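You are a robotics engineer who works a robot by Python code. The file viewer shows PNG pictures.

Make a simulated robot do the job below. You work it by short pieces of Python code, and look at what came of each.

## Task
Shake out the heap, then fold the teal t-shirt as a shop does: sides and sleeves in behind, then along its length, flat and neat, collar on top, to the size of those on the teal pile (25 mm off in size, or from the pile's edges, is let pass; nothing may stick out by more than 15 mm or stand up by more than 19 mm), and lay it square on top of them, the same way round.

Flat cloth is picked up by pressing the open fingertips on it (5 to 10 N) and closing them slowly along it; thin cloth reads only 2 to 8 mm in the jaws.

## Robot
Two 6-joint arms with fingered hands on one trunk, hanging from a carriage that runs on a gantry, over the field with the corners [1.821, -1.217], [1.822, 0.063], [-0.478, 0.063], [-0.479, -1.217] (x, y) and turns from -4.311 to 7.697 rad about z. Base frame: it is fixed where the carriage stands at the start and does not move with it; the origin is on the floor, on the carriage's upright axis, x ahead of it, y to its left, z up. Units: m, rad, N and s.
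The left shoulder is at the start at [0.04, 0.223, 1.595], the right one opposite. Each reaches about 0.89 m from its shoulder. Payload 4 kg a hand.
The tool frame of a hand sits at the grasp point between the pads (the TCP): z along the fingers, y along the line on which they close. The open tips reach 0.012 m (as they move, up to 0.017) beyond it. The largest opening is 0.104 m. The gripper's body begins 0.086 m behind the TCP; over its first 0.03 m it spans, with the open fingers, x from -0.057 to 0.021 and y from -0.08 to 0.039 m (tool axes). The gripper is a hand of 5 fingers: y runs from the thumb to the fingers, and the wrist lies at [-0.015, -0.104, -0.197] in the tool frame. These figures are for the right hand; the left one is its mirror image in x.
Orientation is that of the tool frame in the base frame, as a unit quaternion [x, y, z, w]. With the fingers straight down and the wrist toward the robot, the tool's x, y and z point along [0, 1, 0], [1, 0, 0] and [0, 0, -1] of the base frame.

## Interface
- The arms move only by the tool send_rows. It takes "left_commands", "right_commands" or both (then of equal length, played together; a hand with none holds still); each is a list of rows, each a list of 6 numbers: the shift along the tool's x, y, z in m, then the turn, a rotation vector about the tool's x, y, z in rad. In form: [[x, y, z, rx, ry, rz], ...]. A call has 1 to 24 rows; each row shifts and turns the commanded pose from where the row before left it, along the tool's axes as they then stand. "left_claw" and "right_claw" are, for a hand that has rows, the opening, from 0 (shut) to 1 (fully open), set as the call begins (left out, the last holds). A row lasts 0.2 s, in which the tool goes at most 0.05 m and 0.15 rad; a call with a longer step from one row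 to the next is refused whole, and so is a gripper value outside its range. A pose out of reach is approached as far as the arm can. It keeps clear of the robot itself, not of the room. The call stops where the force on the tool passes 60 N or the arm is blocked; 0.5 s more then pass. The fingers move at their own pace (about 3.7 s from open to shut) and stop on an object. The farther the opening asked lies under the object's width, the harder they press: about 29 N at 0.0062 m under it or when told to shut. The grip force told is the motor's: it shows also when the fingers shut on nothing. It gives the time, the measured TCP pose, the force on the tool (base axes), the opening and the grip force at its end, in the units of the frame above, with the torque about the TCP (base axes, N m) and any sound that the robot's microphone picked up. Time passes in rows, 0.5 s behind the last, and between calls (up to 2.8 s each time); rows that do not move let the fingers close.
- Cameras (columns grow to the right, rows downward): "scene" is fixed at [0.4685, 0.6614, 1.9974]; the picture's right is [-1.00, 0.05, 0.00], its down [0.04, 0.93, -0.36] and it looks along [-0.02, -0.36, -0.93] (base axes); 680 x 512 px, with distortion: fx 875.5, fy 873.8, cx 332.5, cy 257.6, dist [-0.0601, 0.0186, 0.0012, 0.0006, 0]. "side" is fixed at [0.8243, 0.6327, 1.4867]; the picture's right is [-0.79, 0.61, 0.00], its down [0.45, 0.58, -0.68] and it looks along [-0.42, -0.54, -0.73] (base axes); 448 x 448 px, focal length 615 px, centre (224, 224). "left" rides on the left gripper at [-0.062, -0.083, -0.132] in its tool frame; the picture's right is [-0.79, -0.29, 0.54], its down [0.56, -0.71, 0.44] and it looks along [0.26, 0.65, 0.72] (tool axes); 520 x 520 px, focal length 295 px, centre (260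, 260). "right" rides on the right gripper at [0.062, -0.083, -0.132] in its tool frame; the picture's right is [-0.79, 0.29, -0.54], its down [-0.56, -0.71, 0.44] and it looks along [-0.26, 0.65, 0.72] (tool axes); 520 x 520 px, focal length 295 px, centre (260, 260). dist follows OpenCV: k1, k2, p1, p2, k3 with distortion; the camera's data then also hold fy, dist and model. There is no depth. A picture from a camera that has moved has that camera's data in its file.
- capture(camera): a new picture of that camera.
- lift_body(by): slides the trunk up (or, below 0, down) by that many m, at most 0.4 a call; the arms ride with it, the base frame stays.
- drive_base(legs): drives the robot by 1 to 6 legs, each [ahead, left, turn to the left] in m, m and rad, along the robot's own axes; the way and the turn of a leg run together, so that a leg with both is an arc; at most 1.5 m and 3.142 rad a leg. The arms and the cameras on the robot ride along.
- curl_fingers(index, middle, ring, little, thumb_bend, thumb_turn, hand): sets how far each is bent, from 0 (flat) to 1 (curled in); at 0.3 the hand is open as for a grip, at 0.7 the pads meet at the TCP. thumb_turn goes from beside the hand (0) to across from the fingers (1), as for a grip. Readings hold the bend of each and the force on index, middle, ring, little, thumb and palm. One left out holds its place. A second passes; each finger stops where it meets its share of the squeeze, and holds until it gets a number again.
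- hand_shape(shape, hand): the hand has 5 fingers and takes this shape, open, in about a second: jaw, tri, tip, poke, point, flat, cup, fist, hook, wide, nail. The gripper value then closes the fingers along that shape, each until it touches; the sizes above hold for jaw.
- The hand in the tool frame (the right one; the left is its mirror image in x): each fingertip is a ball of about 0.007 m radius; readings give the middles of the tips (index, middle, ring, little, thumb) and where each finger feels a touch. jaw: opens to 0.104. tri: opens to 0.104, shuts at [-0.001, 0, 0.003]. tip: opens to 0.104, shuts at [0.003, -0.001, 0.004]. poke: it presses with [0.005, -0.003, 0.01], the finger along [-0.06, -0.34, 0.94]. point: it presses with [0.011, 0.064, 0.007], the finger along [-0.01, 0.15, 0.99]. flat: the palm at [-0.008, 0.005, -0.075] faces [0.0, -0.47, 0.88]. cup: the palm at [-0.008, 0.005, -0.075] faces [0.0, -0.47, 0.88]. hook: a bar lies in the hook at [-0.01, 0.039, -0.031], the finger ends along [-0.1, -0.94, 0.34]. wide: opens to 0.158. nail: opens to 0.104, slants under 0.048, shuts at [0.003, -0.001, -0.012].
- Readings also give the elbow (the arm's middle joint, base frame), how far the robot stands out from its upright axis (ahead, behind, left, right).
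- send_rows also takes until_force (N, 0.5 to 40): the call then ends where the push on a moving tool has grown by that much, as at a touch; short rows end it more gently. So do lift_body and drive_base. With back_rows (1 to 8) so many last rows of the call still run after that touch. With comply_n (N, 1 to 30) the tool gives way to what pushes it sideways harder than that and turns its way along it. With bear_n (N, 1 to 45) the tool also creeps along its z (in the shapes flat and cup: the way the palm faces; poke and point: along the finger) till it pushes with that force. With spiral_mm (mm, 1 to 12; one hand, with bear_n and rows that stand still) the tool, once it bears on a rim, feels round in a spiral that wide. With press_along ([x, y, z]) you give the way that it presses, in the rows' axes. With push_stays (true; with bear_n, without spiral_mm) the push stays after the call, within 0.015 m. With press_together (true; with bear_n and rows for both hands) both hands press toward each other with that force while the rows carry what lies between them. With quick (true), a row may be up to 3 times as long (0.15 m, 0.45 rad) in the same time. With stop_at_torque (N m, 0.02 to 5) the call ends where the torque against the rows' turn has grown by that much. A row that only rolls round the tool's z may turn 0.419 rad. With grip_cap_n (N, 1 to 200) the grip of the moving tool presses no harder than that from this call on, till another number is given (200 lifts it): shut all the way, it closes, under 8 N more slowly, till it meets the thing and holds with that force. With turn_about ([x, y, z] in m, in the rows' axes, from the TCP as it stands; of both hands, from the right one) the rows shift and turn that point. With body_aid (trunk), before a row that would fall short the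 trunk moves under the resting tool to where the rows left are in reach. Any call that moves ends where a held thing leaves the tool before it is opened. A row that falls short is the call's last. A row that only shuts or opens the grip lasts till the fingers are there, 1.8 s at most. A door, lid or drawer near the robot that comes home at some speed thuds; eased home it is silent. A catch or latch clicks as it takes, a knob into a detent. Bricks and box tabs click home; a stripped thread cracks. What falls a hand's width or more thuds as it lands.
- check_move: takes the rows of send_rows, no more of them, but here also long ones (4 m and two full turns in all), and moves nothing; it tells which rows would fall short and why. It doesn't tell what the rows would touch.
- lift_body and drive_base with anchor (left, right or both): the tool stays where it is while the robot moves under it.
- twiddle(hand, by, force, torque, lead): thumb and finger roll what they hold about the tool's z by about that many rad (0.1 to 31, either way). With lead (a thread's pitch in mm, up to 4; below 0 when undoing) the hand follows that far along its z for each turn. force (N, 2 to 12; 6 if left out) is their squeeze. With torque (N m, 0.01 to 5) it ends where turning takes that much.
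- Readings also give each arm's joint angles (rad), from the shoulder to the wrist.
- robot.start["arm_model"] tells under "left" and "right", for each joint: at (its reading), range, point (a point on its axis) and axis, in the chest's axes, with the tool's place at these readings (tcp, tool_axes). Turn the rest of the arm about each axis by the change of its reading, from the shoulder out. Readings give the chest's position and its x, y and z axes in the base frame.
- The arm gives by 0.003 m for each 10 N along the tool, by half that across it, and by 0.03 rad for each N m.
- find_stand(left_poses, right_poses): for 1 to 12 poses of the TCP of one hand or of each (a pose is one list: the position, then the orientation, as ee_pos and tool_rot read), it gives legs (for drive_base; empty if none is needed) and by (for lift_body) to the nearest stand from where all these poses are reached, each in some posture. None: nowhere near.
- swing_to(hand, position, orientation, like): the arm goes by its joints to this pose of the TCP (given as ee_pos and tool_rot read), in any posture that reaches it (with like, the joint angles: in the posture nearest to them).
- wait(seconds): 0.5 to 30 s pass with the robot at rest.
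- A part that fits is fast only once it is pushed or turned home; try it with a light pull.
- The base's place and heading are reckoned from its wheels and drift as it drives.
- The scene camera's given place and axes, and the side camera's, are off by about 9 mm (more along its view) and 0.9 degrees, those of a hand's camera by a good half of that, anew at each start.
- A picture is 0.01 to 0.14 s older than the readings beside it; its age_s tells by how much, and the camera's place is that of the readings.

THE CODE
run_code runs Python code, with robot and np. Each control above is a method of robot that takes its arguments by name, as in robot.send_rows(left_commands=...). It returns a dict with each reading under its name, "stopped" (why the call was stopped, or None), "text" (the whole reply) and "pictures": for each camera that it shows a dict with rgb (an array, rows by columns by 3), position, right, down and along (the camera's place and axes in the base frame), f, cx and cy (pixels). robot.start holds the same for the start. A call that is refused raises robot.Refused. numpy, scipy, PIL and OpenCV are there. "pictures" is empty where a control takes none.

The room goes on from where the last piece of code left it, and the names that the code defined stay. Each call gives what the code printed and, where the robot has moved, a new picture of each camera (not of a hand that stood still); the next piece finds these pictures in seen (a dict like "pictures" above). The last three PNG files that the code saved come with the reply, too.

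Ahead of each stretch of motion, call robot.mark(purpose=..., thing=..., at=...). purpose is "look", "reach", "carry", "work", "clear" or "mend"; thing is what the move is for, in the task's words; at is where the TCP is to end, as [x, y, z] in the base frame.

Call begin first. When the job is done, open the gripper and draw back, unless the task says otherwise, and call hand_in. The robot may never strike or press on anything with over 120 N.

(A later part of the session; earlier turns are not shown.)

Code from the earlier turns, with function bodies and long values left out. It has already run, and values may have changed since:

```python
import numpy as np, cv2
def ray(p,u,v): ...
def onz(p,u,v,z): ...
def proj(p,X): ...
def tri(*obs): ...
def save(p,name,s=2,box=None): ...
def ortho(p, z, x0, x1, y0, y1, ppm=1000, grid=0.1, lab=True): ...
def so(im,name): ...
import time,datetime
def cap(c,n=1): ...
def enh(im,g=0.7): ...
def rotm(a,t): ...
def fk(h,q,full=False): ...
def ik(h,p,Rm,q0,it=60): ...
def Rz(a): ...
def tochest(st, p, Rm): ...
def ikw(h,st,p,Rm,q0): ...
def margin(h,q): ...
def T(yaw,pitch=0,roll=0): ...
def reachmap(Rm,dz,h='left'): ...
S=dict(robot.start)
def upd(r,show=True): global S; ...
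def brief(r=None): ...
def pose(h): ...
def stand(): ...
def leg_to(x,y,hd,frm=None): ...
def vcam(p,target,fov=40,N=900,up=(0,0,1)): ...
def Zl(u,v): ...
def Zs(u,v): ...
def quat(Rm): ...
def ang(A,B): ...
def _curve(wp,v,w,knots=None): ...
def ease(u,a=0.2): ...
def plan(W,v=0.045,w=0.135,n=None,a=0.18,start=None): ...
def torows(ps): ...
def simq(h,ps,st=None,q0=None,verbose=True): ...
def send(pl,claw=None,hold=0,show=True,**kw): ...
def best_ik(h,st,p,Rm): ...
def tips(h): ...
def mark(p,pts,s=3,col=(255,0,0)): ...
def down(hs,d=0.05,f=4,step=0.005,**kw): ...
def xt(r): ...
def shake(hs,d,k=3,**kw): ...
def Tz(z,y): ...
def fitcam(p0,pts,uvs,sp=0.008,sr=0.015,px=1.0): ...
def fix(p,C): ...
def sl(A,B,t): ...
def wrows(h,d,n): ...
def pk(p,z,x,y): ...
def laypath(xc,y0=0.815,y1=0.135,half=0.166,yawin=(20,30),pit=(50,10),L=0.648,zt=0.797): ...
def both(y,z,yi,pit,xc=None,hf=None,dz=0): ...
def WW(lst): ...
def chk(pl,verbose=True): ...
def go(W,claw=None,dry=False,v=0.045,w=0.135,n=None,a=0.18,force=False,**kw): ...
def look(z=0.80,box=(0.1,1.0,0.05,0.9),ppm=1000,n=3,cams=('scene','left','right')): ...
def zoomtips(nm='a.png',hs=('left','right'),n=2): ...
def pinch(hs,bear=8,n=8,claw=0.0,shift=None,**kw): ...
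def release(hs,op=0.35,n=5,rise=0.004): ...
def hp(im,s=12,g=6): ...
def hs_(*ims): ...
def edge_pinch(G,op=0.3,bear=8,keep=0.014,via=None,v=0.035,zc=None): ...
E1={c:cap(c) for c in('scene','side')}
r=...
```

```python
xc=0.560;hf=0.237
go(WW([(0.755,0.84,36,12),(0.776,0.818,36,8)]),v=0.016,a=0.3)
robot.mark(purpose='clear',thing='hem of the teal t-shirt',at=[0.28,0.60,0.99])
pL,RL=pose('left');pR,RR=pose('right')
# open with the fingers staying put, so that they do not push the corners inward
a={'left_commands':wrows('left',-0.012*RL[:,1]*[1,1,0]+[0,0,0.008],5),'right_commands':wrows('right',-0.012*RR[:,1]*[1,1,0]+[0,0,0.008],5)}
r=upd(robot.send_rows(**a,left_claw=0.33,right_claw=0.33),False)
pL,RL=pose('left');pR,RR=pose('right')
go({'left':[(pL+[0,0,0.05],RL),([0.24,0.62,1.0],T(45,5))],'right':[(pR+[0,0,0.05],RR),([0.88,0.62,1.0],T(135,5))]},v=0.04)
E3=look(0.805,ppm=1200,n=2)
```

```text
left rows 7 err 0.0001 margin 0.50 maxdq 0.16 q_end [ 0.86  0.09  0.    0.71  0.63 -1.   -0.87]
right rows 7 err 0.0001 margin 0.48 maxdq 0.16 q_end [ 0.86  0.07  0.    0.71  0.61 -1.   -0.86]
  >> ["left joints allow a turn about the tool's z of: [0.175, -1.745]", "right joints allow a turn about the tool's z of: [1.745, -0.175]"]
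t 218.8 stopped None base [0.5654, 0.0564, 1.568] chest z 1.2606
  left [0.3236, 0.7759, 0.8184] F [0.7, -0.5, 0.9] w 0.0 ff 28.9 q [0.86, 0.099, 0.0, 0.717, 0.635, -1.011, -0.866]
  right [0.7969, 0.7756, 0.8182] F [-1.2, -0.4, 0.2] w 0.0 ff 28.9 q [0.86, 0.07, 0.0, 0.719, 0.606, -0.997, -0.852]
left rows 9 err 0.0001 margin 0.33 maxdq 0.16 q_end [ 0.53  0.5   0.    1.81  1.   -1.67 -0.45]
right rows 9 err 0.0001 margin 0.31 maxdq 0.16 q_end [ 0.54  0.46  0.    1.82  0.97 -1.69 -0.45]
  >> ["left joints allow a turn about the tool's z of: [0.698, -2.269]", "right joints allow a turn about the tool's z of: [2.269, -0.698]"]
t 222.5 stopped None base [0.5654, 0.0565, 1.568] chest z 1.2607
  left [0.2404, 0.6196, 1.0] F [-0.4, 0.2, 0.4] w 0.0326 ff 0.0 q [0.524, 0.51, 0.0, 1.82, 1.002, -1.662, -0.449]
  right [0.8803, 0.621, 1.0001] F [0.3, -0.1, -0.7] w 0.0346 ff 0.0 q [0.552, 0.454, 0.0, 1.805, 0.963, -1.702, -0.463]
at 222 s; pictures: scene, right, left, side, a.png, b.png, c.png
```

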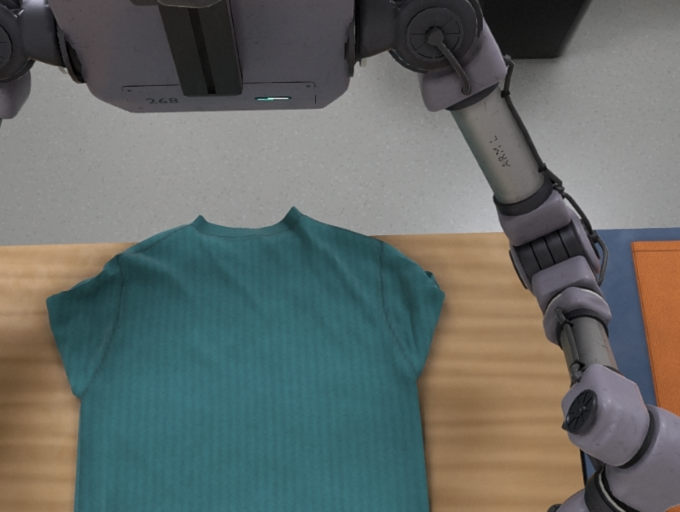

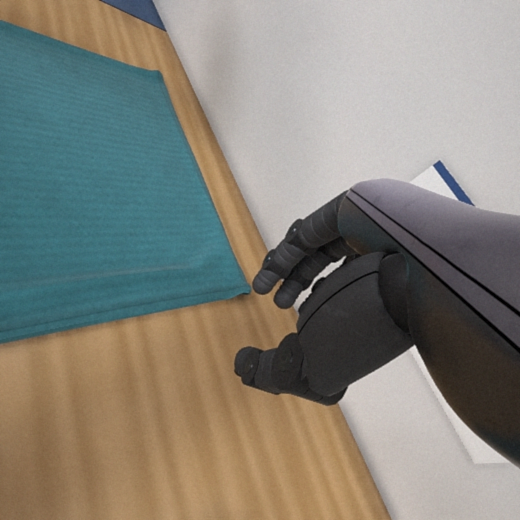

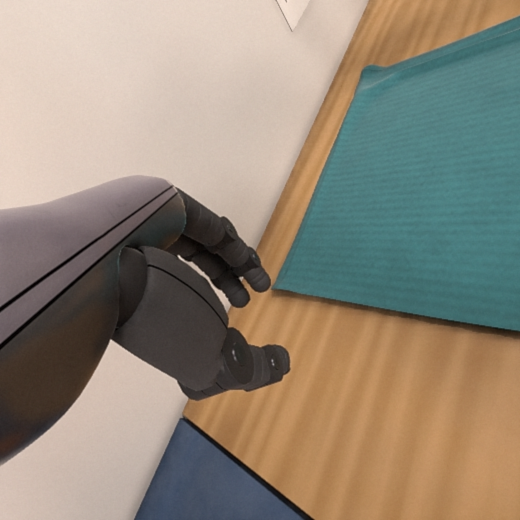

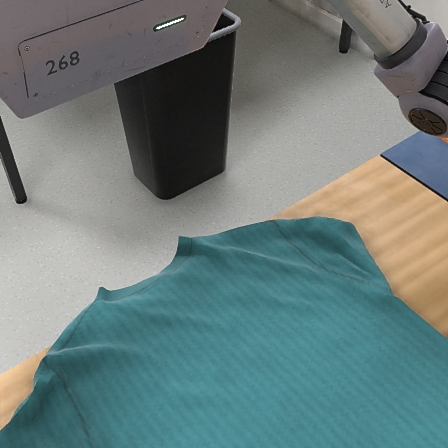

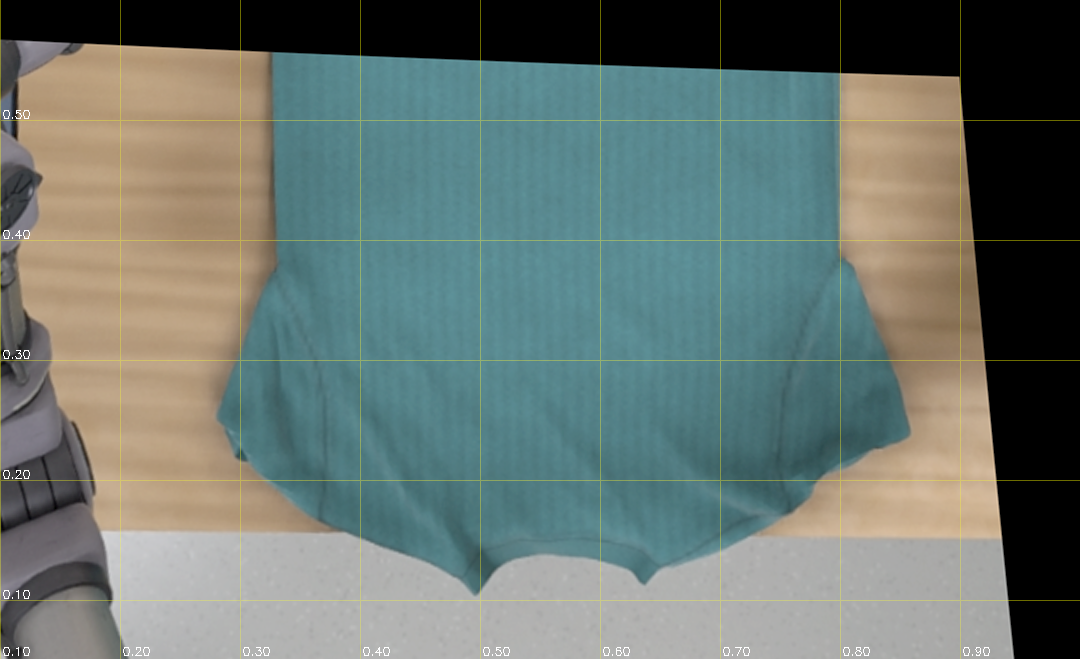

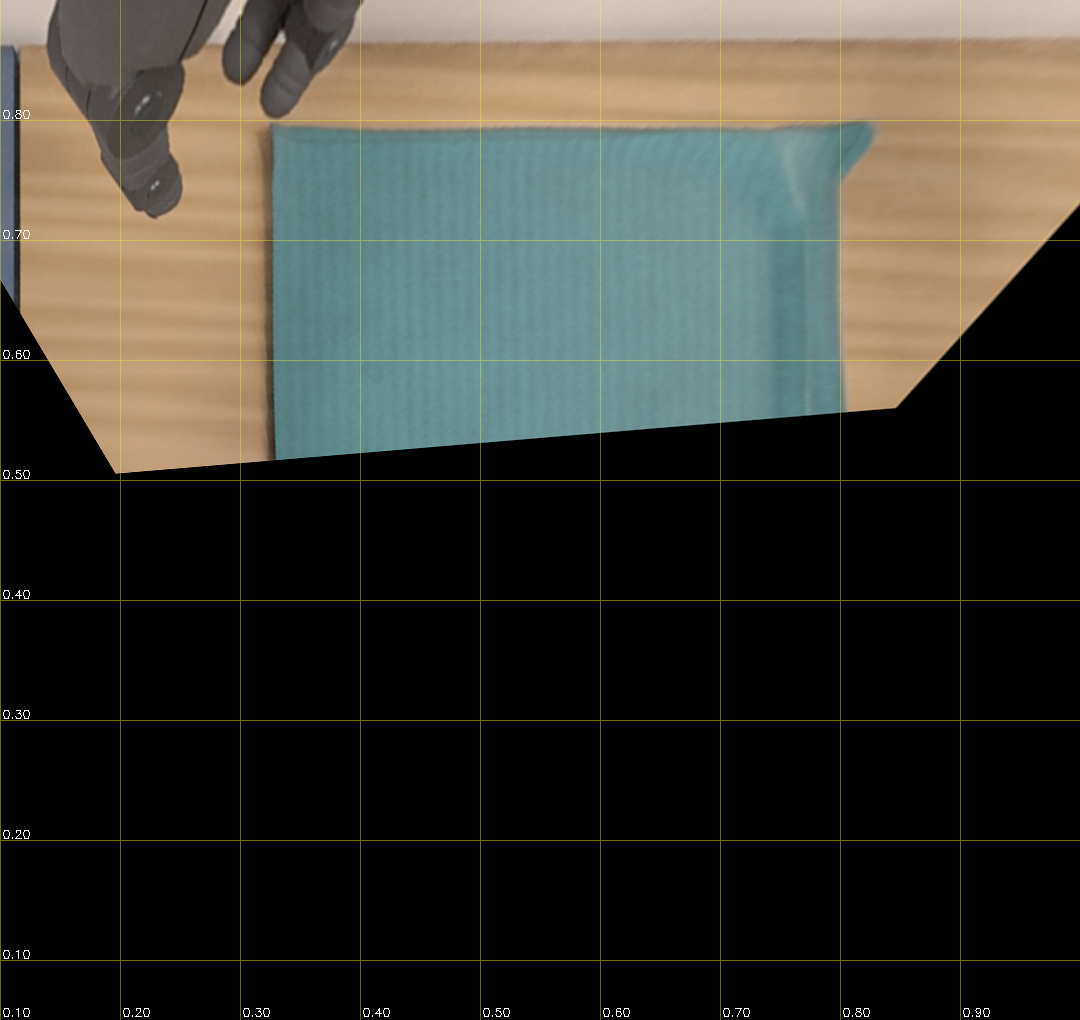

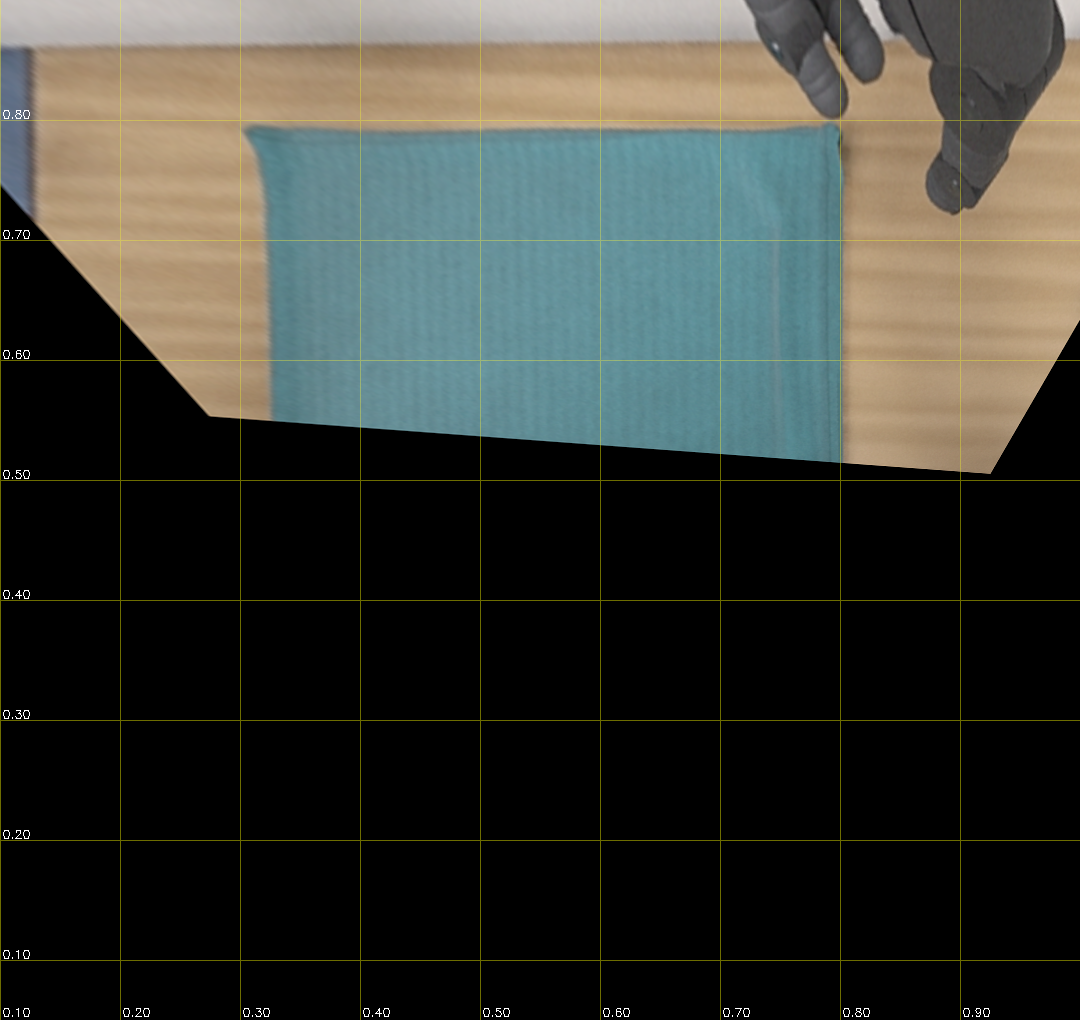

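```python
def score(h,q):
    m=margin(h,q); lim=-0.15 if q[0]<0.6 else -0.33
    return min(m,q[1]-lim,q[3]-0.35)
def arc(p0,p1,hh,n=5):
    p0=np.array(p0,float);p1=np.array(p1,float);out=[]
    for t in np.linspace(0,np.pi,n):
        out.append(np.r_[(p0+(p1-p0)*(1-np.cos(t))/2)[:2],p0[2]+(p1[2]-p0[2])*t/np.pi+hh*np.sin(t)])
    return out
def path_score(h,st,pts,oris):
    qs=best_ik1(h,st,pts[0],oris[0])
    if qs is None:return -1,None
    q=qs;s=9
    for p,Rm in zip(pts,oris):
        q,e=ikw(h,st,p,Rm,q)
        if e>1e-3:return -0.5-e,None
        s=min(s,score(h,q))
    return s,qs
def best_ik1(h,st,p,Rm):
    for q0 in (np.array([0.4,0.3,0,1.4,0.6,-1.1,-0.8]),np.array([0.4,0.2,0,1.4,-0.4,-1.0,0.6])):
        a,b=tochest(st,p,Rm);q,e=ik(h,a,b,q0,30)
        if e<1e-3:return q
    return None
t0=time.time()
far=arc([0.338,0.765,0.814],[0.522,0.765,0.825],0.075,3);near=arc([0.295,0.268,0.815],[0.565,0.268,0.83],0.11,3)
out=[]
for hd in (35,45,55,65):
  for bx in (0.0,0.07,0.14,0.21):
    for zt in (1.25,1.33):
        st=(bx,0.06,np.radians(hd),zt)
        bf=max([(path_score('left',st,far,[T(y0,5),T((y0+y1)/2,(5+p1)/2),T(y1,p1)])[0],y0,y1,p1) for y0 in (20,38) for y1,p1 in((45,10),(55,25))])
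        if bf[0]<0: out.append((bf[0],hd,bx,zt,bf,None));continue
        bn=max([(path_score('right',st,near,[T(y0,p0),T((y0+y1)/2,0),T(y1,0)])[0],y0,y1) for y0,p0 in ((160,-8),(180,-8),(40,8)) for y1 in ((120,160) if y0>90 else (30,70))])
        out.append((min(bf[0],bn[0]),hd,bx,zt,bf,bn))
for o in sorted(out,key=lambda o:-o[0])[:8]:print(np.round(o[0],2),o[1:4],np.round(o[4],2),None if o[5] is None else np.round(o[5],2))
print(time.time()-t0)
```

```text
-0.06 (65, 0.21, 1.25) [-0.06 38.   55.   25.  ] None
-0.5 (45, 0.0, 1.25) [-0.5 20.  45.  10. ] None
-0.5 (55, 0.21, 1.33) [-0.5 20.  55.  25. ] None
-0.51 (45, 0.14, 1.33) [-0.51 38.   55.   25.  ] None
-0.52 (55, 0.14, 1.25) [-0.52 38.   45.   10.  ] None
-0.53 (35, 0.07, 1.33) [-0.53 20.   45.   10.  ] None
-0.54 (45, 0.07, 1.25) [-0.54 38.   45.   10.  ] None
-0.54 (55, 0.14, 1.33) [-0.54 38.   55.   25.  ] None
2.2437374591827393
at 222 s; pictures: none, as the robot has not moved
```

```python
t0=time.time()
def search(hn,hf_,near,far,hds,bxs,zts,FO,NO):
    out=[]
    for hd in hds:
      for bx in bxs:
        for zt in zts:
            st=(bx,0.06,np.radians(hd),zt)
            bf=max([(path_score(hf_,st,far,[T(y0,p0),T((y0+y1)/2,(p0+p1)/2),T(y1,p1)])[0],y0,p0,y1,p1) for y0,p0,y1,p1 in FO])
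            if bf[0]<0: continue
            bn=max([(path_score(hn,st,near,[T(y0,p0),T((y0+y1)/2,(p0+p1)/2),T(y1,p1)])[0],y0,p0,y1,p1) for y0,p0,y1,p1 in NO])
            out.append((min(bf[0],bn[0]),hd,bx,zt,bf,bn))
    for o in sorted(out,key=lambda o:-o[0])[:6]:print(np.round(o[0],2),np.round(o[1:4],2),np.round(o[4],2),np.round(o[5],2))
    print('--',len(out))
for yf in (0.765,0.72):
    far=arc([0.338,yf,0.814],[0.522,yf,0.825],0.075,3)
    FO=[(y0,5,y1,p1) for y0 in (10,25,40) for y1,p1 in((20,25),(40,25),(55,30))]
    NO=[(y0,p0,y1,0) for y0,p0 in ((150,-8),(170,-8)) for y1 in (100,130,160)]+[(30,8,60,0)]
    search('right','left',near,far,(50,60,70,80),(0.1,0.16,0.22,0.28),(1.2,1.28,1.36),FO,NO)
    FO=[(y0,-4,y1,p1) for y0 in (140,155) for y1,p1 in((140,0),(120,15))]
    NO=[(y0,8,y1,0) for y0 in (10,30) for y1 in (20,50)]
    search('left','right',near,far,(105,115,125,135),(0.55,0.62,0.69,0.76,0.83),(1.2,1.28,1.36),FO,NO)
print(time.time()-t0)
```

```text
-1 [50.   0.1  1.2] [ 0.15 10.    5.   40.   25.  ] [ -1 170  -8 160   0]
-1 [50.    0.16  1.2 ] [ 0.34 25.    5.   20.   25.  ] [ -1 170  -8 160   0]
-1 [50.    0.16  1.28] [ 0.23 10.    5.   40.   25.  ] [ -1 170  -8 160   0]
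-1 [50.    0.22  1.2 ] [ 0.43 10.    5.   20.   25.  ] [ -1 170  -8 160   0]
-1 [50.    0.22  1.28] [ 0.4 10.   5.  20.  25. ] [ -1 170  -8 160   0]
-1 [50.    0.22  1.36] [ 0.2 40.   5.  40.  25. ] [ -1 170  -8 160   0]
-- 17
-0.56 [135.     0.55   1.36] [  0.4 140.   -4.  140.    0. ] [-0.56 30.    8.   20.    0.  ]
-1 [115.     0.55   1.2 ] [  0.12 140.    -4.   140.     0.  ] [-1 10  8 50  0]
-1 [125.     0.55   1.2 ] [  0.34 155.    -4.   140.     0.  ] [-1 30  8 50  0]
-1 [125.     0.55   1.28] [  0.31 155.    -4.   140.     0.  ] [-1 10  8 50  0]
-1 [125.     0.62   1.2 ] [  0.21 140.    -4.   140.     0.  ] [-1 30  8 50  0]
-1 [135.     0.55   1.2 ] [  0.57 155.    -4.   120.    15.  ] [-1 30  8 50  0]
-- 10
-1 [50.   0.1  1.2] [ 0.21 10.    5.   20.   25.  ] [ -1 170  -8 160   0]
-1 [50.    0.16  1.2 ] [ 0.28 25.    5.   20.   25.  ] [ -1 170  -8 160   0]
-1 [50.    0.16  1.28] [ 0.24 10.    5.   20.   25.  ] [ -1 170  -8 160   0]
-1 [50.    0.22  1.2 ] [ 0.19 40.    5.   20.   25.  ] [ -1 170  -8 160   0]
-1 [50.    0.22  1.28] [ 0.2 40.   5.  20.  25. ] [ -1 170  -8 160   0]
-1 [50.    0.22  1.36] [ 0.34 10.    5.   20.   25.  ] [ -1 170  -8 160   0]
-- 22
-0.52 [125.     0.55   1.36] [  0.26 155.    -4.   140.     0.  ] [-0.52 30.    8.   50.    0.  ]
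-0.56 [135.     0.55   1.36] [  0.3 155.   -4.  140.    0. ] [-0.56 30.    8.   20.    0.  ]
-0.68 [125.     0.69   1.2 ] [  0.08 140.    -4.   140.     0.  ] [-0.68 30.    8.   50.    0.  ]
-0.7 [115.     0.62   1.2 ] [  0.03 155.    -4.   140.     0.  ] [-0.7 10.   8.  20.   0. ]
-0.76 [115.     0.55   1.28] [  0.12 155.    -4.   140.     0.  ] [-0.76 30.    8.   50.    0.  ]
-0.81 [135.     0.62   1.36] [  0.32 140.    -4.   140.     0.  ] [-0.81 30.    8.   50.    0.  ]
-- 17
21.084145307540894
at 222 s; pictures: none, as the robot has not moved
```

```python
t0=time.time()
def best_ik1(h,st,p,Rm):
    for q0 in (np.array([0.4,0.3,0,1.4,0.6,-1.1,-0.8]),np.array([0.0,0.2,0,1.8,1.0,-1.6,-1.5]),np.array([0.4,0.2,0,1.4,-0.4,-1.0,0.6])):
        a,b=tochest(st,p,Rm);q,e=ik(h,a,b,q0,30)
        if e<1e-3:return q
    return None
FO=[(y0,5,y1,p1) for y0 in (10,28) for y1,p1 in((20,15),(40,20))]
NO=[(y0,p0,y1,0) for y0,p0 in ((140,-8),(165,-8)) for y1 in (110,150)]+[(30,8,50,0),(10,8,40,0)]
for (xn,yn) in ((0.295,0.268),(0.318,0.33),(0.34,0.40)):
  for drv in (0.0,0.16):
    far=arc([0.338,0.765,0.814],[0.522-drv,0.765,0.825],0.075,3);near=arc([xn,yn,0.815],[0.86-xn-drv*1.0,yn,0.83],0.09,3)
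    print('near',xn,yn,'drive',drv)
    search('right','left',near,far,(35,45,55),(0.0,0.05,0.10,0.15),(1.24,1.33),FO,NO)
print(time.time()-t0)
```

```text
near 0.295 0.268 drive 0.0
-1 [35.    0.05  1.24] [ 0.18 10.    5.   40.   20.  ] [ -1 165  -8 150   0]
-1 [35.    0.1   1.24] [ 0.45 28.    5.   20.   15.  ] [ -1 165  -8 150   0]
-1 [35.    0.15  1.24] [ 0.6 28.   5.  20.  15. ] [ -1 165  -8 150   0]
-1 [35.    0.15  1.33] [ 0.29 10.    5.   40.   20.  ] [ -1 165  -8 150   0]
-1 [45.    0.1   1.24] [ 0.16 10.    5.   40.   20.  ] [ -1 165  -8 150   0]
-1 [45.    0.15  1.24] [ 0.37 28.    5.   20.   15.  ] [ -1 165  -8 150   0]
-- 7
near 0.295 0.268 drive 0.16
-1 [35.    0.    1.24] [ 0.6 10.   5.  20.  15. ] [ -1 165  -8 150   0]
-1 [35.    0.    1.33] [ 0.37 28.    5.   20.   15.  ] [ -1 165  -8 150   0]
-1 [35.    0.05  1.24] [ 0.53 10.    5.   20.   15.  ] [ -1 165  -8 150   0]
-1 [35.    0.05  1.33] [ 0.45 28.    5.   20.   15.  ] [ -1 165  -8 150   0]
-1 [35.    0.1   1.24] [ 0.65 10.    5.   20.   15.  ] [ -1 165  -8 150   0]
-1 [35.    0.1   1.33] [ 0.57 10.    5.   20.   15.  ] [ -1 165  -8 150   0]
-- 19
near 0.318 0.33 drive 0.0
-1 [35.    0.05  1.24] [ 0.18 10.    5.   40.   20.  ] [ -1 165  -8 150   0]
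-1 [35.    0.1   1.24] [ 0.45 28.    5.   20.   15.  ] [ -1 165  -8 150   0]
-1 [35.    0.15  1.24] [ 0.6 28.   5.  20.  15. ] [ -1 165  -8 150   0]
-1 [35.    0.15  1.33] [ 0.29 10.    5.   40.   20.  ] [ -1 165  -8 150   0]
-1 [45.    0.1   1.24] [ 0.16 10.    5.   40.   20.  ] [ -1 165  -8 150   0]
-1 [45.    0.15  1.24] [ 0.37 28.    5.   20.   15.  ] [ -1 165  -8 150   0]
-- 7
near 0.318 0.33 drive 0.16
-1 [35.    0.    1.24] [ 0.6 10.   5.  20.  15. ] [ -1 165  -8 150   0]
-1 [35.    0.    1.33] [ 0.37 28.    5.   20.   15.  ] [ -1 165  -8 150   0]
-1 [35.    0.05  1.24] [ 0.53 10.    5.   20.   15.  ] [ -1 165  -8 150   0]
-1 [35.    0.05  1.33] [ 0.45 28.    5.   20.   15.  ] [ -1 165  -8 150   0]
-1 [35.    0.1   1.24] [ 0.65 10.    5.   20.   15.  ] [ -1 165  -8 150   0]
-1 [35.    0.1   1.33] [ 0.57 10.    5.   20.   15.  ] [ -1 165  -8 150   0]
-- 19
near 0.34 0.4 drive 0.0
-1 [35.    0.05  1.24] [ 0.18 10.    5.   40.   20.  ] [ -1 165  -8 150   0]
-1 [35.    0.1   1.24] [ 0.45 28.    5.   20.   15.  ] [ -1 165  -8 150   0]
-1 [35.    0.15  1.24] [ 0.6 28.   5.  20.  15. ] [ -1 165  -8 150   0]
-1 [35.    0.15  1.33] [ 0.29 10.    5.   40.   20.  ] [ -1 165  -8 150   0]
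-1 [45.    0.1   1.24] [ 0.16 10.    5.   40.   20.  ] [ -1 165  -8 150   0]
-1 [45.    0.15  1.24] [ 0.37 28.    5.   20.   15.  ] [ -1 165  -8 150   0]
-- 7
near 0.34 0.4 drive 0.16
-1 [35.    0.    1.24] [ 0.6 10.   5.  20.  15. ] [ -1 165  -8 150   0]
-1 [35.    0.    1.33] [ 0.37 28.    5.   20.   15.  ] [ -1 165  -8 150   0]
-1 [35.    0.05  1.24] [ 0.53 10.    5.   20.   15.  ] [ -1 165  -8 150   0]
-1 [35.    0.05  1.33] [ 0.45 28.    5.   20.   15.  ] [ -1 165  -8 150   0]
-1 [35.    0.1   1.24] [ 0.65 10.    5.   20.   15.  ] [ -1 165  -8 150   0]
-1 [35.    0.1   1.33] [ 0.57 10.    5.   20.   15.  ] [ -1 165  -8 150   0]
-- 19
16.442801475524902
at 222 s; pictures: none, as the robot has not moved
```

```python
t0=time.time()
def ori3(a,b):return [T(*a),T(*[(x+y)/2 for x,y in zip(a,b)]),T(*b)]
def search2(hn,hf_,near,far,hds,bxs,zts,FO,NO,top=5):
    out=[]
    for hd in hds:
      for bx in bxs:
        for zt in zts:
            st=(bx,0.06,np.radians(hd),zt)
            bn=max([(path_score(hn,st,near,ori3(a,b))[0],a,b) for a,b in NO])
            if bn[0]<-0.1: continue
            bf=max([(path_score(hf_,st,far,ori3(a,b))[0],a,b) for a,b in FO])
            out.append((min(bf[0],bn[0]),hd,bx,zt,bf,bn))
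    for o in sorted(out,key=lambda o:-o[0])[:top]:print(np.round(o[0],2),np.round(o[1:4],2),'far',round(o[4][0],2),o[4][1:],'near',round(o[5][0],2),o[5][1:])
    print('--',len(out))
FO=[((y0,5,25),b) for y0 in (5,25) for b in((10,25,30),(35,35,15),(20,35,25))]
NO=[((y0,-8,r0),b) for y0,r0 in ((140,-25),(165,-25)) for b in((120,10,-20),(150,10,-30))]
for (xn,yn) in ((0.295,0.268),):
  for drv in (0.0,0.16):
    far=arc([0.338,0.765,0.814],[0.522-drv,0.765,0.825],0.075,3);near=arc([xn,yn,0.815],[0.86-xn-drv*1.0,yn,0.83],0.09,3)
    print('near',xn,yn,'drive',drv)
    search2('right','left',near,far,(35,45,55,65),(-0.1,-0.05,0.0,0.05,0.10,0.15),(1.2,1.28,1.36),FO,NO)
print(time.time()-t0)
```

```text
near 0.295 0.268 drive 0.0
-1 [45.   -0.1   1.28] far -1 ((25, 5, 25), (35, 35, 15)) near 0.01 ((165, -8, -25), (150, 10, -30))
-1 [45.   -0.1   1.36] far -1 ((25, 5, 25), (35, 35, 15)) near 0.04 ((165, -8, -25), (120, 10, -20))
-1 [45.   -0.05  1.36] far -1 ((25, 5, 25), (35, 35, 15)) near -0.09 ((165, -8, -25), (150, 10, -30))
-1 [55.  -0.1  1.2] far -1 ((25, 5, 25), (35, 35, 15)) near 0.13 ((165, -8, -25), (150, 10, -30))
-1 [55.   -0.1   1.28] far -1 ((25, 5, 25), (35, 35, 15)) near 0.28 ((165, -8, -25), (150, 10, -30))
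-- 15
near 0.295 0.268 drive 0.16
-1 [45.   -0.1   1.28] far -1 ((25, 5, 25), (35, 35, 15)) near 0.01 ((165, -8, -25), (150, 10, -30))
-1 [45.   -0.1   1.36] far -1 ((25, 5, 25), (35, 35, 15)) near 0.04 ((165, -8, -25), (150, 10, -30))
-1 [45.   -0.05  1.36] far -1 ((25, 5, 25), (35, 35, 15)) near -0.09 ((165, -8, -25), (150, 10, -30))
-1 [55.  -0.1  1.2] far -1 ((25, 5, 25), (35, 35, 15)) near 0.13 ((165, -8, -25), (150, 10, -30))
-1 [55.   -0.1   1.28] far -1 ((25, 5, 25), (35, 35, 15)) near 0.28 ((165, -8, -25), (150, 10, -30))
-- 14
13.25745439529419
at 222 s; pictures: none, as the robot has not moved
```

```python
t0=time.time()
PA=arc([0.342,0.43,0.814],[0.525,0.43,0.826],0.085,3);PH=arc([0.37,0.75,0.814],[0.522,0.77,0.826],0.06,3);PC=arc([0.45,0.27,0.82],[0.62,0.30,0.83],0.08,3)
out=[]
for hd in (55,65,75,85,95):
  for bx in (0.45,0.52,0.59,0.66,0.73):
    for by in (0.06,0.0):
      for zt in (1.26,1.32):
        st=(bx,by,np.radians(hd),zt)
        s1=path_score('left',st,PA,ori3((8,5,0),(8,15,0)))[0]
        if s1<0:continue
        s2=path_score('left',st,PH,ori3((15,5,0),(20,15,0)))[0]
        if s2<0:continue
        s3=max(path_score('left',st,PC,ori3((y,5,0),(y,10,0)))[0] for y in (10,40))
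        out.append((min(s1,s2,s3),hd,bx,by,zt,s1,s2,s3))
for o in sorted(out,key=lambda o:-o[0])[:10]:print(np.round(o,2))
print(time.time()-t0)
```

```text
[-0.61 55.    0.45  0.    1.32  0.15  0.15 -0.61]
[-0.62 65.    0.52  0.06  1.32  0.08  0.43 -0.62]
[-1.   55.    0.45  0.06  1.32  0.02  0.51 -1.  ]
[-1.   65.    0.52  0.    1.26  0.1   0.25 -1.  ]
2.160144329071045
at 222 s; pictures: none, as the robot has not moved
```

```python
robot.mark(purpose='reach',thing='left side of the teal t-shirt',at=[0.338,0.435,0.813])
r=upd(robot.drive_base(legs=[leg_to(0.535,-0.005,np.radians(66))]));xt(r)
st=stand()
print(path_score('left',st,PA,ori3((8,5,0),(8,5,0))),path_score('left',st,PH,ori3((15,5,0),(20,10,0))))
F0={c:cap(c,3) for c in('right','scene')}
so(enh(ortho(F0['right'],0.837,0.95,1.42,0.25,0.78,1800,0.05),0.7),'a.png')
go({'left':[([0.33,0.44,0.90],T(12,5))]},claw={'left':0.32},v=0.04)
F1=look(0.805,box=(0.2,0.7,0.2,0.7),ppm=1800,n=2,cams=('scene','left'))
so(enh(ortho(F0['right'],0.837,0.95,1.42,0.25,0.78,1800,0.05),0.7),'c.png')
```

```text
t 224.4 stopped None base [0.5343, -0.0098, 1.141] chest z 1.2606
  left [0.4697, 0.6412, 0.9997] F [-0.3, 0.0, 0.3] w 0.0326 ff 0.0 q [0.527, 0.51, 0.0, 1.819, 1.002, -1.663, -0.449]
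  right [1.0543, 0.3807, 1.0001] F [-0.1, -0.3, -1.1] w 0.0346 ff 0.1 q [0.553, 0.454, 0.0, 1.801, 0.963, -1.702, -0.463]
(np.float64(0.11057293336287533), array([-0.6918,  1.3297,  0.    ,  2.1578,  1.5089, -0.4868, -0.7566])) (-1, None)
left rows 8 err 0.0725 margin 0.23 maxdq 0.57 q_end [-0.71  1.69  0.    2.28  1.61 -0.28 -0.51]
CHECK: left hand would fall short: row 5, 6, 7, 8 (row 5: the arm can't take that pose from this posture; short by 0.004 m and 0.0 rad; the last pose is in reach with the trunk moved by 0.1 m; with body_aid the robot looks for a place from which the rows are in reach)
left fingertips at the last pose, as now bent (base frame): [[0.355, 0.437, 0.898], [0.352, 0.455, 0.898], [0.348, 0.472, 0.902], [0.343, 0.492, 0.914], [0.306, 0.435, 0.895]]
Traceback (most recent call last):
  File "code79", line 8, in <module>
    go({'left':[([0.33,0.44,0.90],T(12,5))]},claw={'left':0.32},v=0.04)
    ~~^^^^^^^^^^^^^^^^^^^^^^^^^^^^^^^^^^^^^^^^^^^^^^^^^^^^^^^^^^^^^^^^^
  File "code49", line 14, in go
    if bad and not force: raise RuntimeError('out of reach')
                          ^^^^^^^^^^^^^^^^^^^^^^^^^^^^^^^^^^
RuntimeError: out of reach
at 224 s; pictures: scene, right, left, side, a.png
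```

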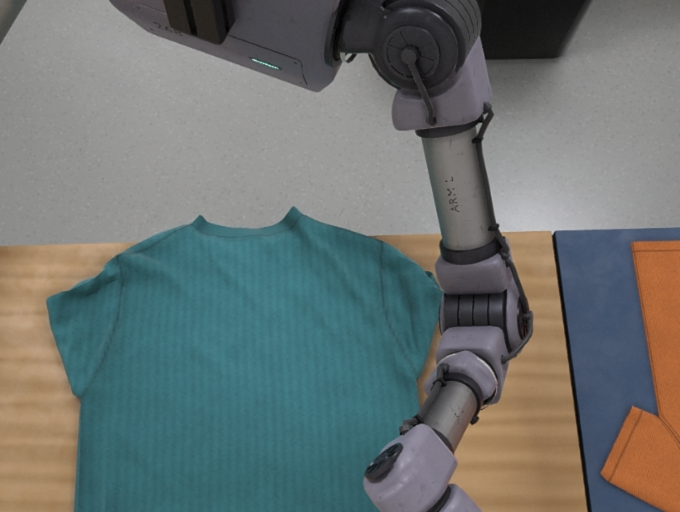

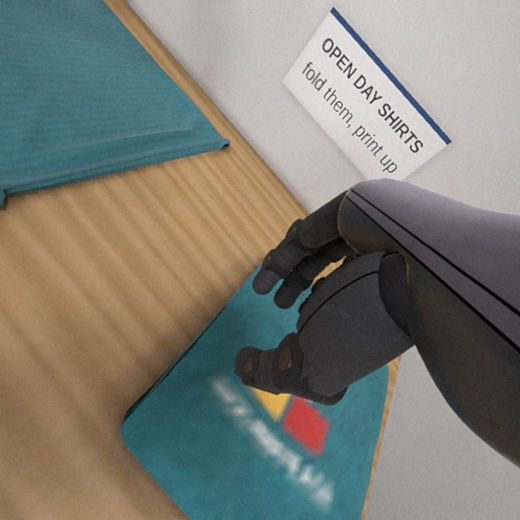

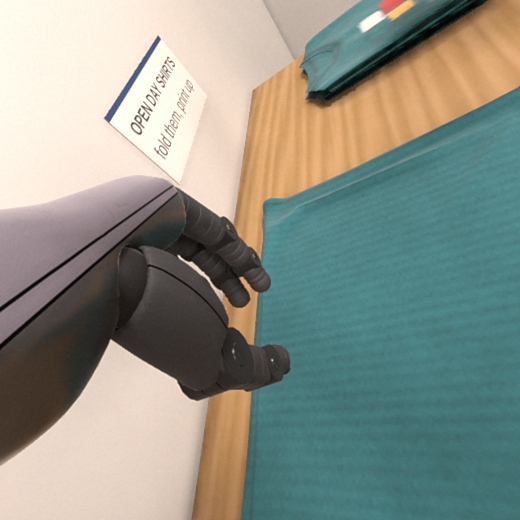

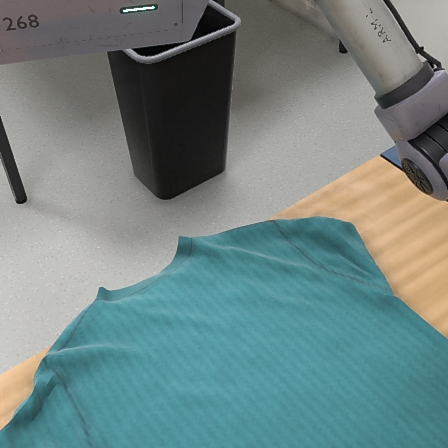

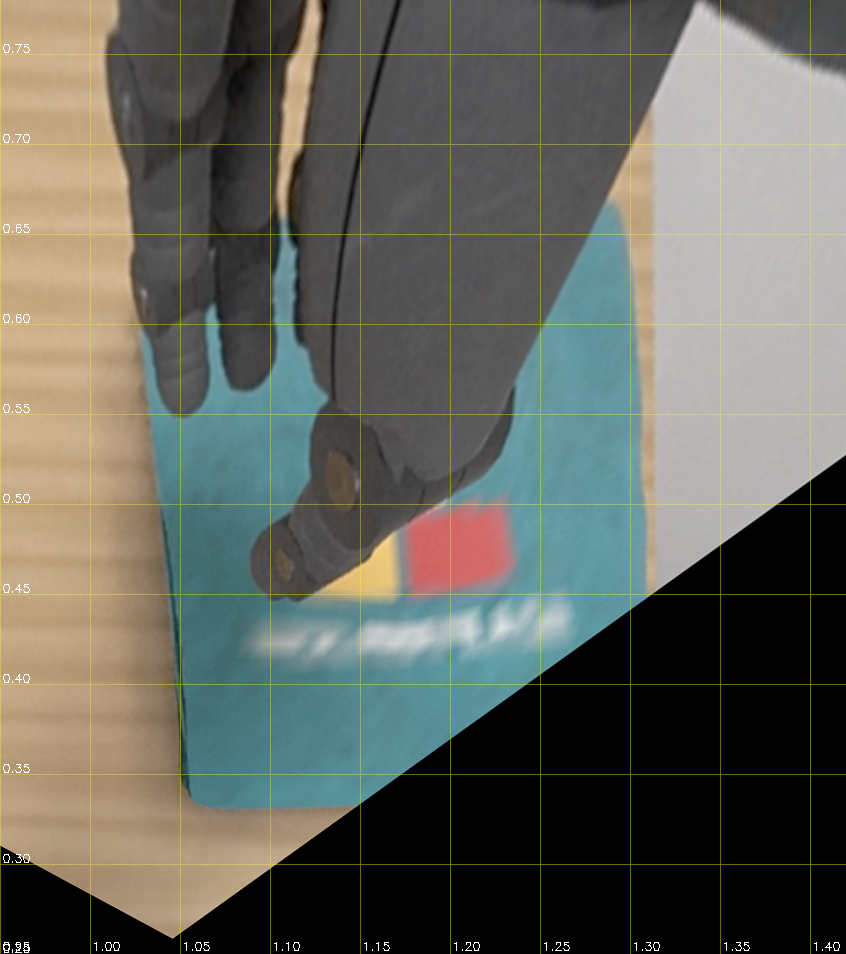

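```python
st=stand()
for dx,dy,hd in ((0,0,st[2]),(0.08,-0.08,st[2]),(0.15,-0.1,np.radians(80))):
  for zt in (1.36,1.42,1.48):
    s2=(st[0]+dx,st[1]+dy,hd,zt)
    a=path_score('left',s2,PA,ori3((10,5,0),(10,0,0)));c=[round(path_score('left',s2,PC,ori3((y,5,0),(y,5,0)))[0],2) for y in (-20,10,40)]
    print(dx,dy,zt,round(a[0],2),None if a[1] is None else a[1].round(2),c)
```

```text
0 0 1.36 0.18 [-0.44  0.76  0.    1.89  1.31 -0.89 -1.03] [np.float64(-0.23), np.float64(-0.55), np.float64(-0.61)]
0 0 1.42 0.18 [-0.34  0.6   0.    1.67  1.29 -0.95 -1.22] [np.float64(-0.16), np.float64(-0.25), np.float64(-0.55)]
0 0 1.48 0.17 [-0.22  0.49  0.    1.41  1.3  -0.96 -1.44] [np.float64(-0.1), np.float64(-0.17), np.float64(-0.54)]
0.08 -0.08 1.36 0.51 [-0.22  0.88  0.    1.51  1.63 -1.01 -1.32] [np.float64(0.18), np.float64(0.11), np.float64(-0.11)]
0.08 -0.08 1.42 0.45 [-0.09  0.72  0.    1.26  1.54 -1.08 -1.5 ] [np.float64(0.17), np.float64(0.12), np.float64(-0.06)]
0.08 -0.08 1.48 0.4 [ 0.1   0.6   0.    0.89  1.5  -1.11 -1.76] [np.float64(0.17), np.float64(0.13), np.float64(-0.01)]
0.15 -0.1 1.36 0.34 [ 0.36  0.57  0.    1.04  1.27 -1.45 -1.58] [np.float64(0.09), np.float64(0.08), np.float64(-0.07)]
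0.15 -0.1 1.42 0.13 [ 0.6   0.48  0.    0.48  1.18 -1.35 -1.92] [np.float64(0.1), np.float64(0.1), np.float64(-0.02)]
0.15 -0.1 1.48 -1 None [np.float64(0.11), np.float64(0.11), np.float64(0.01)]
at 224 s; pictures: none, as the robot has not moved
```

```python
r=upd(robot.lift_body(by=0.15),False);xt(r)
F0b=cap('right',4)
go({'left':[([0.335,0.44,0.88],T(10,5))]},claw={'left':0.32},v=0.045)
F1=look(0.805,box=(0.2,0.7,0.2,0.7),ppm=1800,n=2,cams=('scene','left'))
so(enh(ortho(F0b,0.837,0.95,1.42,0.25,0.78,1800,0.05),0.7),'c.png')
```

```text
left rows 10 err 0.0002 margin 0.35 maxdq 0.14 q_end [-0.44  0.83  0.    1.9   1.36 -0.87 -1.  ]
  >> ["left joints allow a turn about the tool's z of: [1.222, -3.142]"]
t 229.3 stopped None base [0.5342, -0.0099, 1.141] chest z 1.4105
  left [0.3352, 0.4394, 0.8801] F [-0.5, -0.5, 0.3] w 0.0315 ff 0.1 q [-0.44, 0.827, 0.0, 1.904, 1.36, -0.871, -1.002]
  right [1.0542, 0.3807, 1.1497] F [-0.1, -0.5, -0.7] w 0.0346 ff 0.0 q [0.553, 0.452, 0.0, 1.801, 0.963, -1.702, -0.463]
at 229 s; pictures: scene, right, left, side, a.png, b.png, c.png
```

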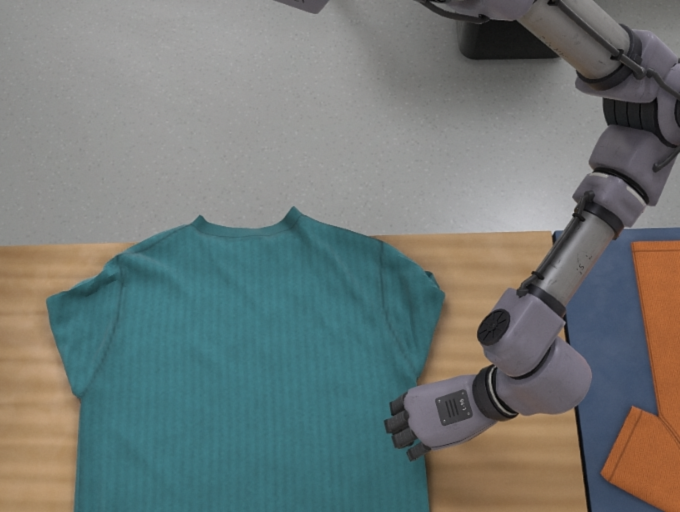

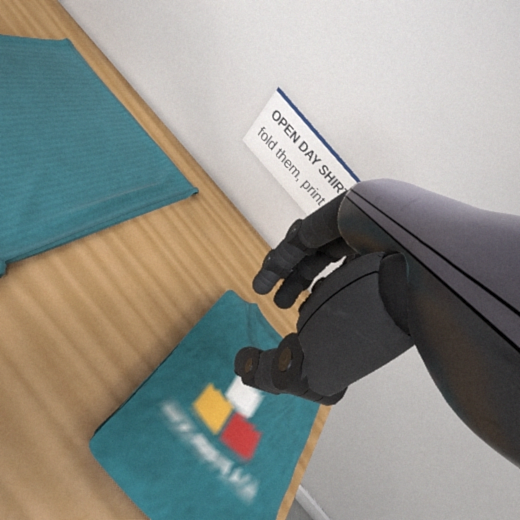

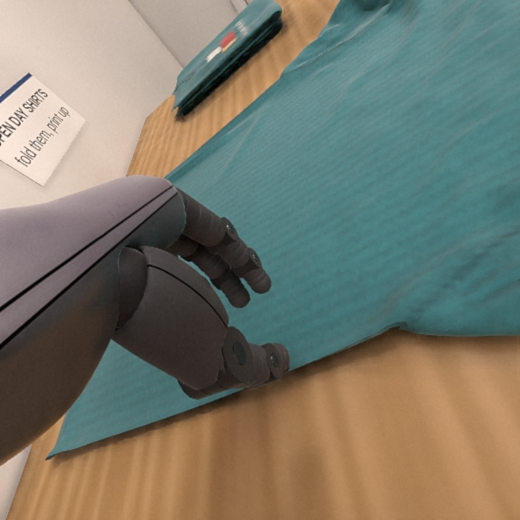

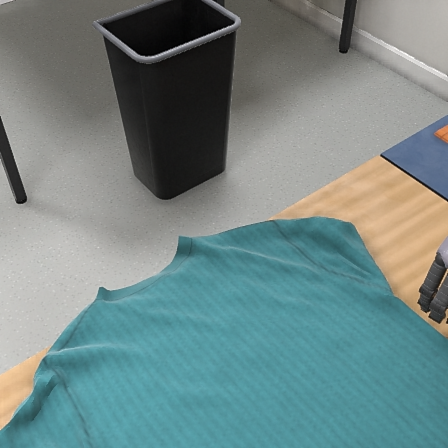

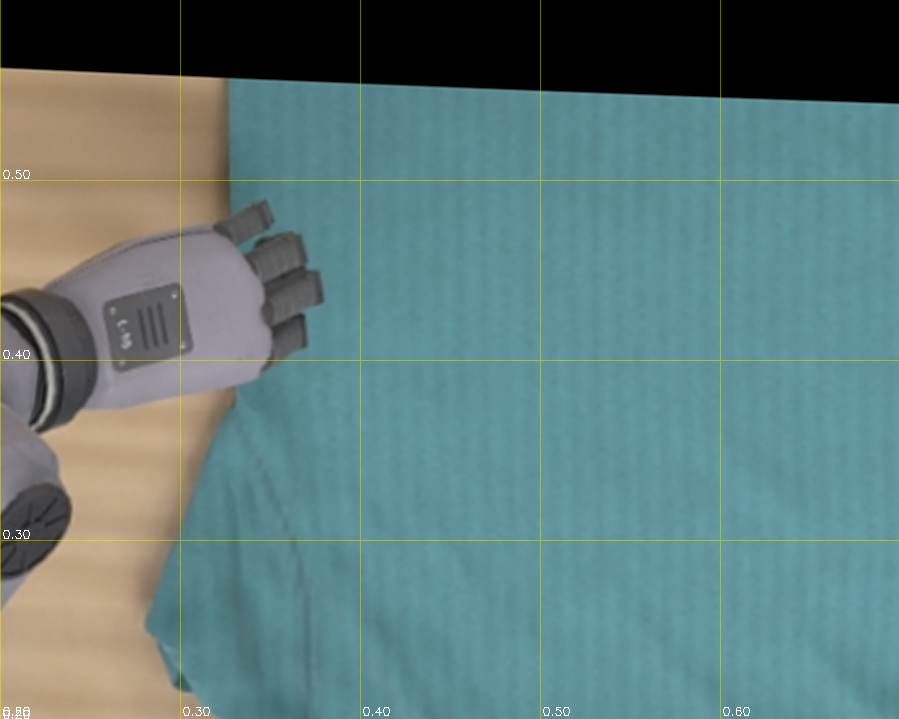

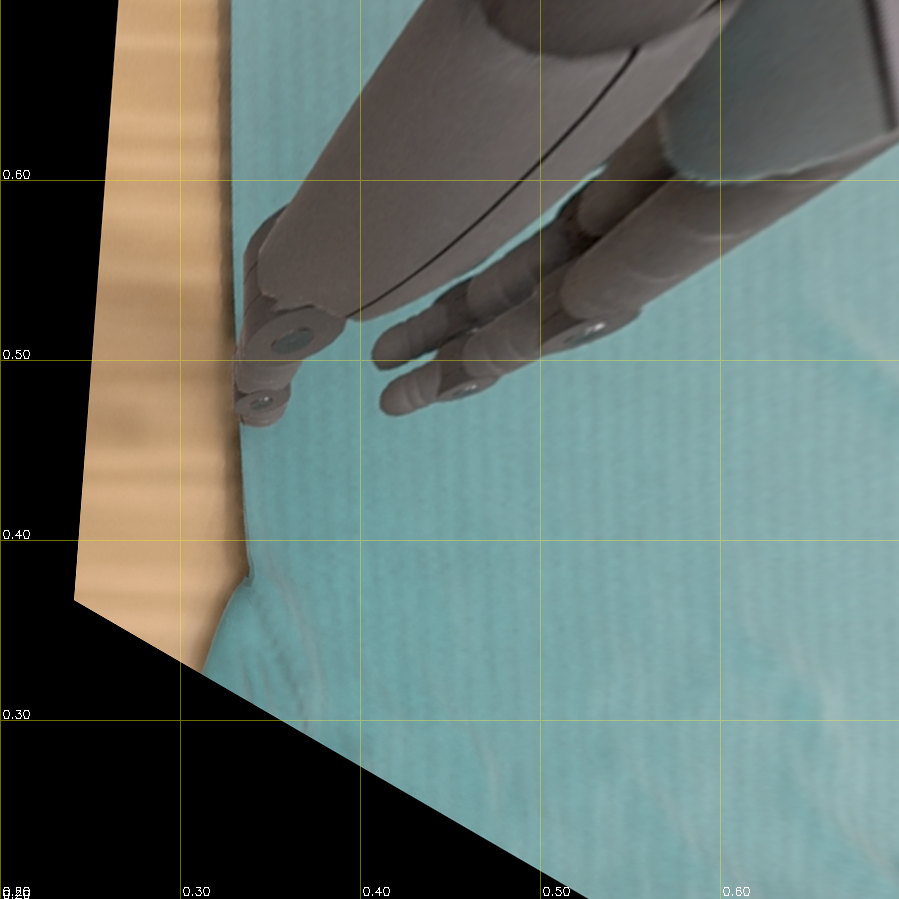

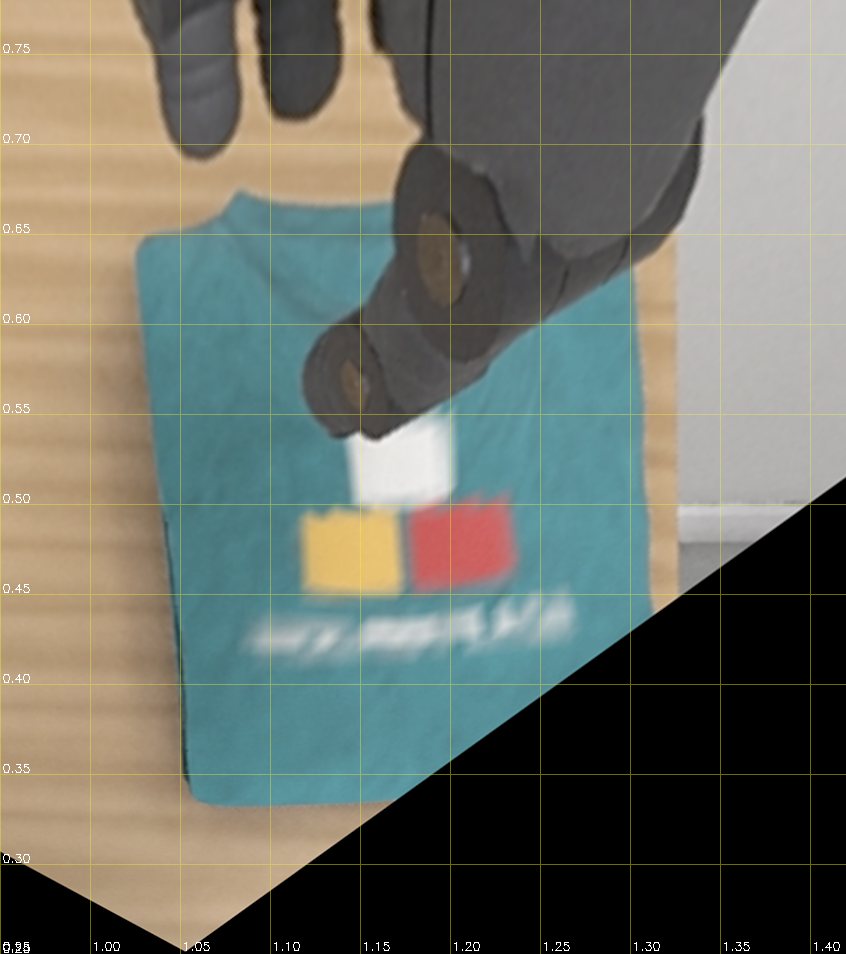

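```python
edge_pinch({'left':([0.339,0.415],T(4,5))},op=0.32)
zoomtips('a.png',('left',),1)
f=np.array(S['left_fingertips'])
if f[0,1]-f[4,1]>0.008:
    robot.mark(purpose='work',thing='fold the left side of the teal t-shirt in',at=[0.517,0.415,0.826])
    go({'left':[([0.356,0.416,0.85],T(4,5)),([0.39,0.416,0.895],T(4,3)),([0.44,0.416,0.905],T(4,0))]},v=0.018)
```

```text
left rows 3 err 0.0000 margin 0.61 maxdq 0.13 q_end [-0.37  0.64  0.    1.72  1.34 -1.   -1.28]
t 230.8 stopped None base [0.5342, -0.0099, 1.141] chest z 1.4105
  left [0.3391, 0.4157, 0.8149] F [-0.8, -0.3, 2.2] w 0.0315 ff 0.1 q [-0.36, 0.634, 0.0, 1.716, 1.328, -1.004, -1.285]
  right [1.0541, 0.3807, 1.1497] F [0.1, -0.4, -1.0] w 0.0346 ff 0.0 q [0.553, 0.452, 0.0, 1.801, 0.963, -1.702, -0.463]
left ff [0.0, 0.0, 0.0, 0.0, 1.2, 0.0] tip y (i,m,t) [ 0.0237  0.0243 -0.0234] z [0.8129 0.8132 0.8099]
t 232.7 stopped None base [0.5343, -0.0099, 1.141] chest z 1.4104
  left [0.3535, 0.4179, 0.8142] F [-1.3, -0.2, 4.6] w 0.0 ff 29.2 q [-0.337, 0.592, 0.0, 1.723, 1.274, -1.028, -1.262]
  right [1.0542, 0.3809, 1.1496] F [-0.1, -0.1, -1.1] w 0.0346 ff 0.1 q [0.553, 0.452, 0.0, 1.801, 0.963, -1.702, -0.463]
left ff [0.1, 0.0, 0.1, 0.0, 0.0, 0.0] tip y (i,m,t) [ 0.0028  0.0017 -0.01  ] z [0.8096 0.8107 0.8089]
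left rows 11 err 0.0001 margin 0.44 maxdq 0.08 q_end [-0.26  0.39  0.    2.07  0.88 -1.36 -0.88]
  >> ["left joints allow a turn about the tool's z of: [0.873, -1.396]"]
t 235.6 stopped None base [0.5342, -0.0099, 1.141] chest z 1.4105
  left [0.4391, 0.4145, 0.9037] F [-0.4, -0.2, 0.1] w 0.0 ff 28.8 q [-0.258, 0.394, 0.0, 2.066, 0.894, -1.36, -0.885]
  right [1.054, 0.3807, 1.1497] F [0.1, 0.0, -0.7] w 0.0346 ff 0.1 q [0.553, 0.452, 0.0, 1.801, 0.963, -1.702, -0.463]
at 236 s; pictures: scene, left, side, a.png
```

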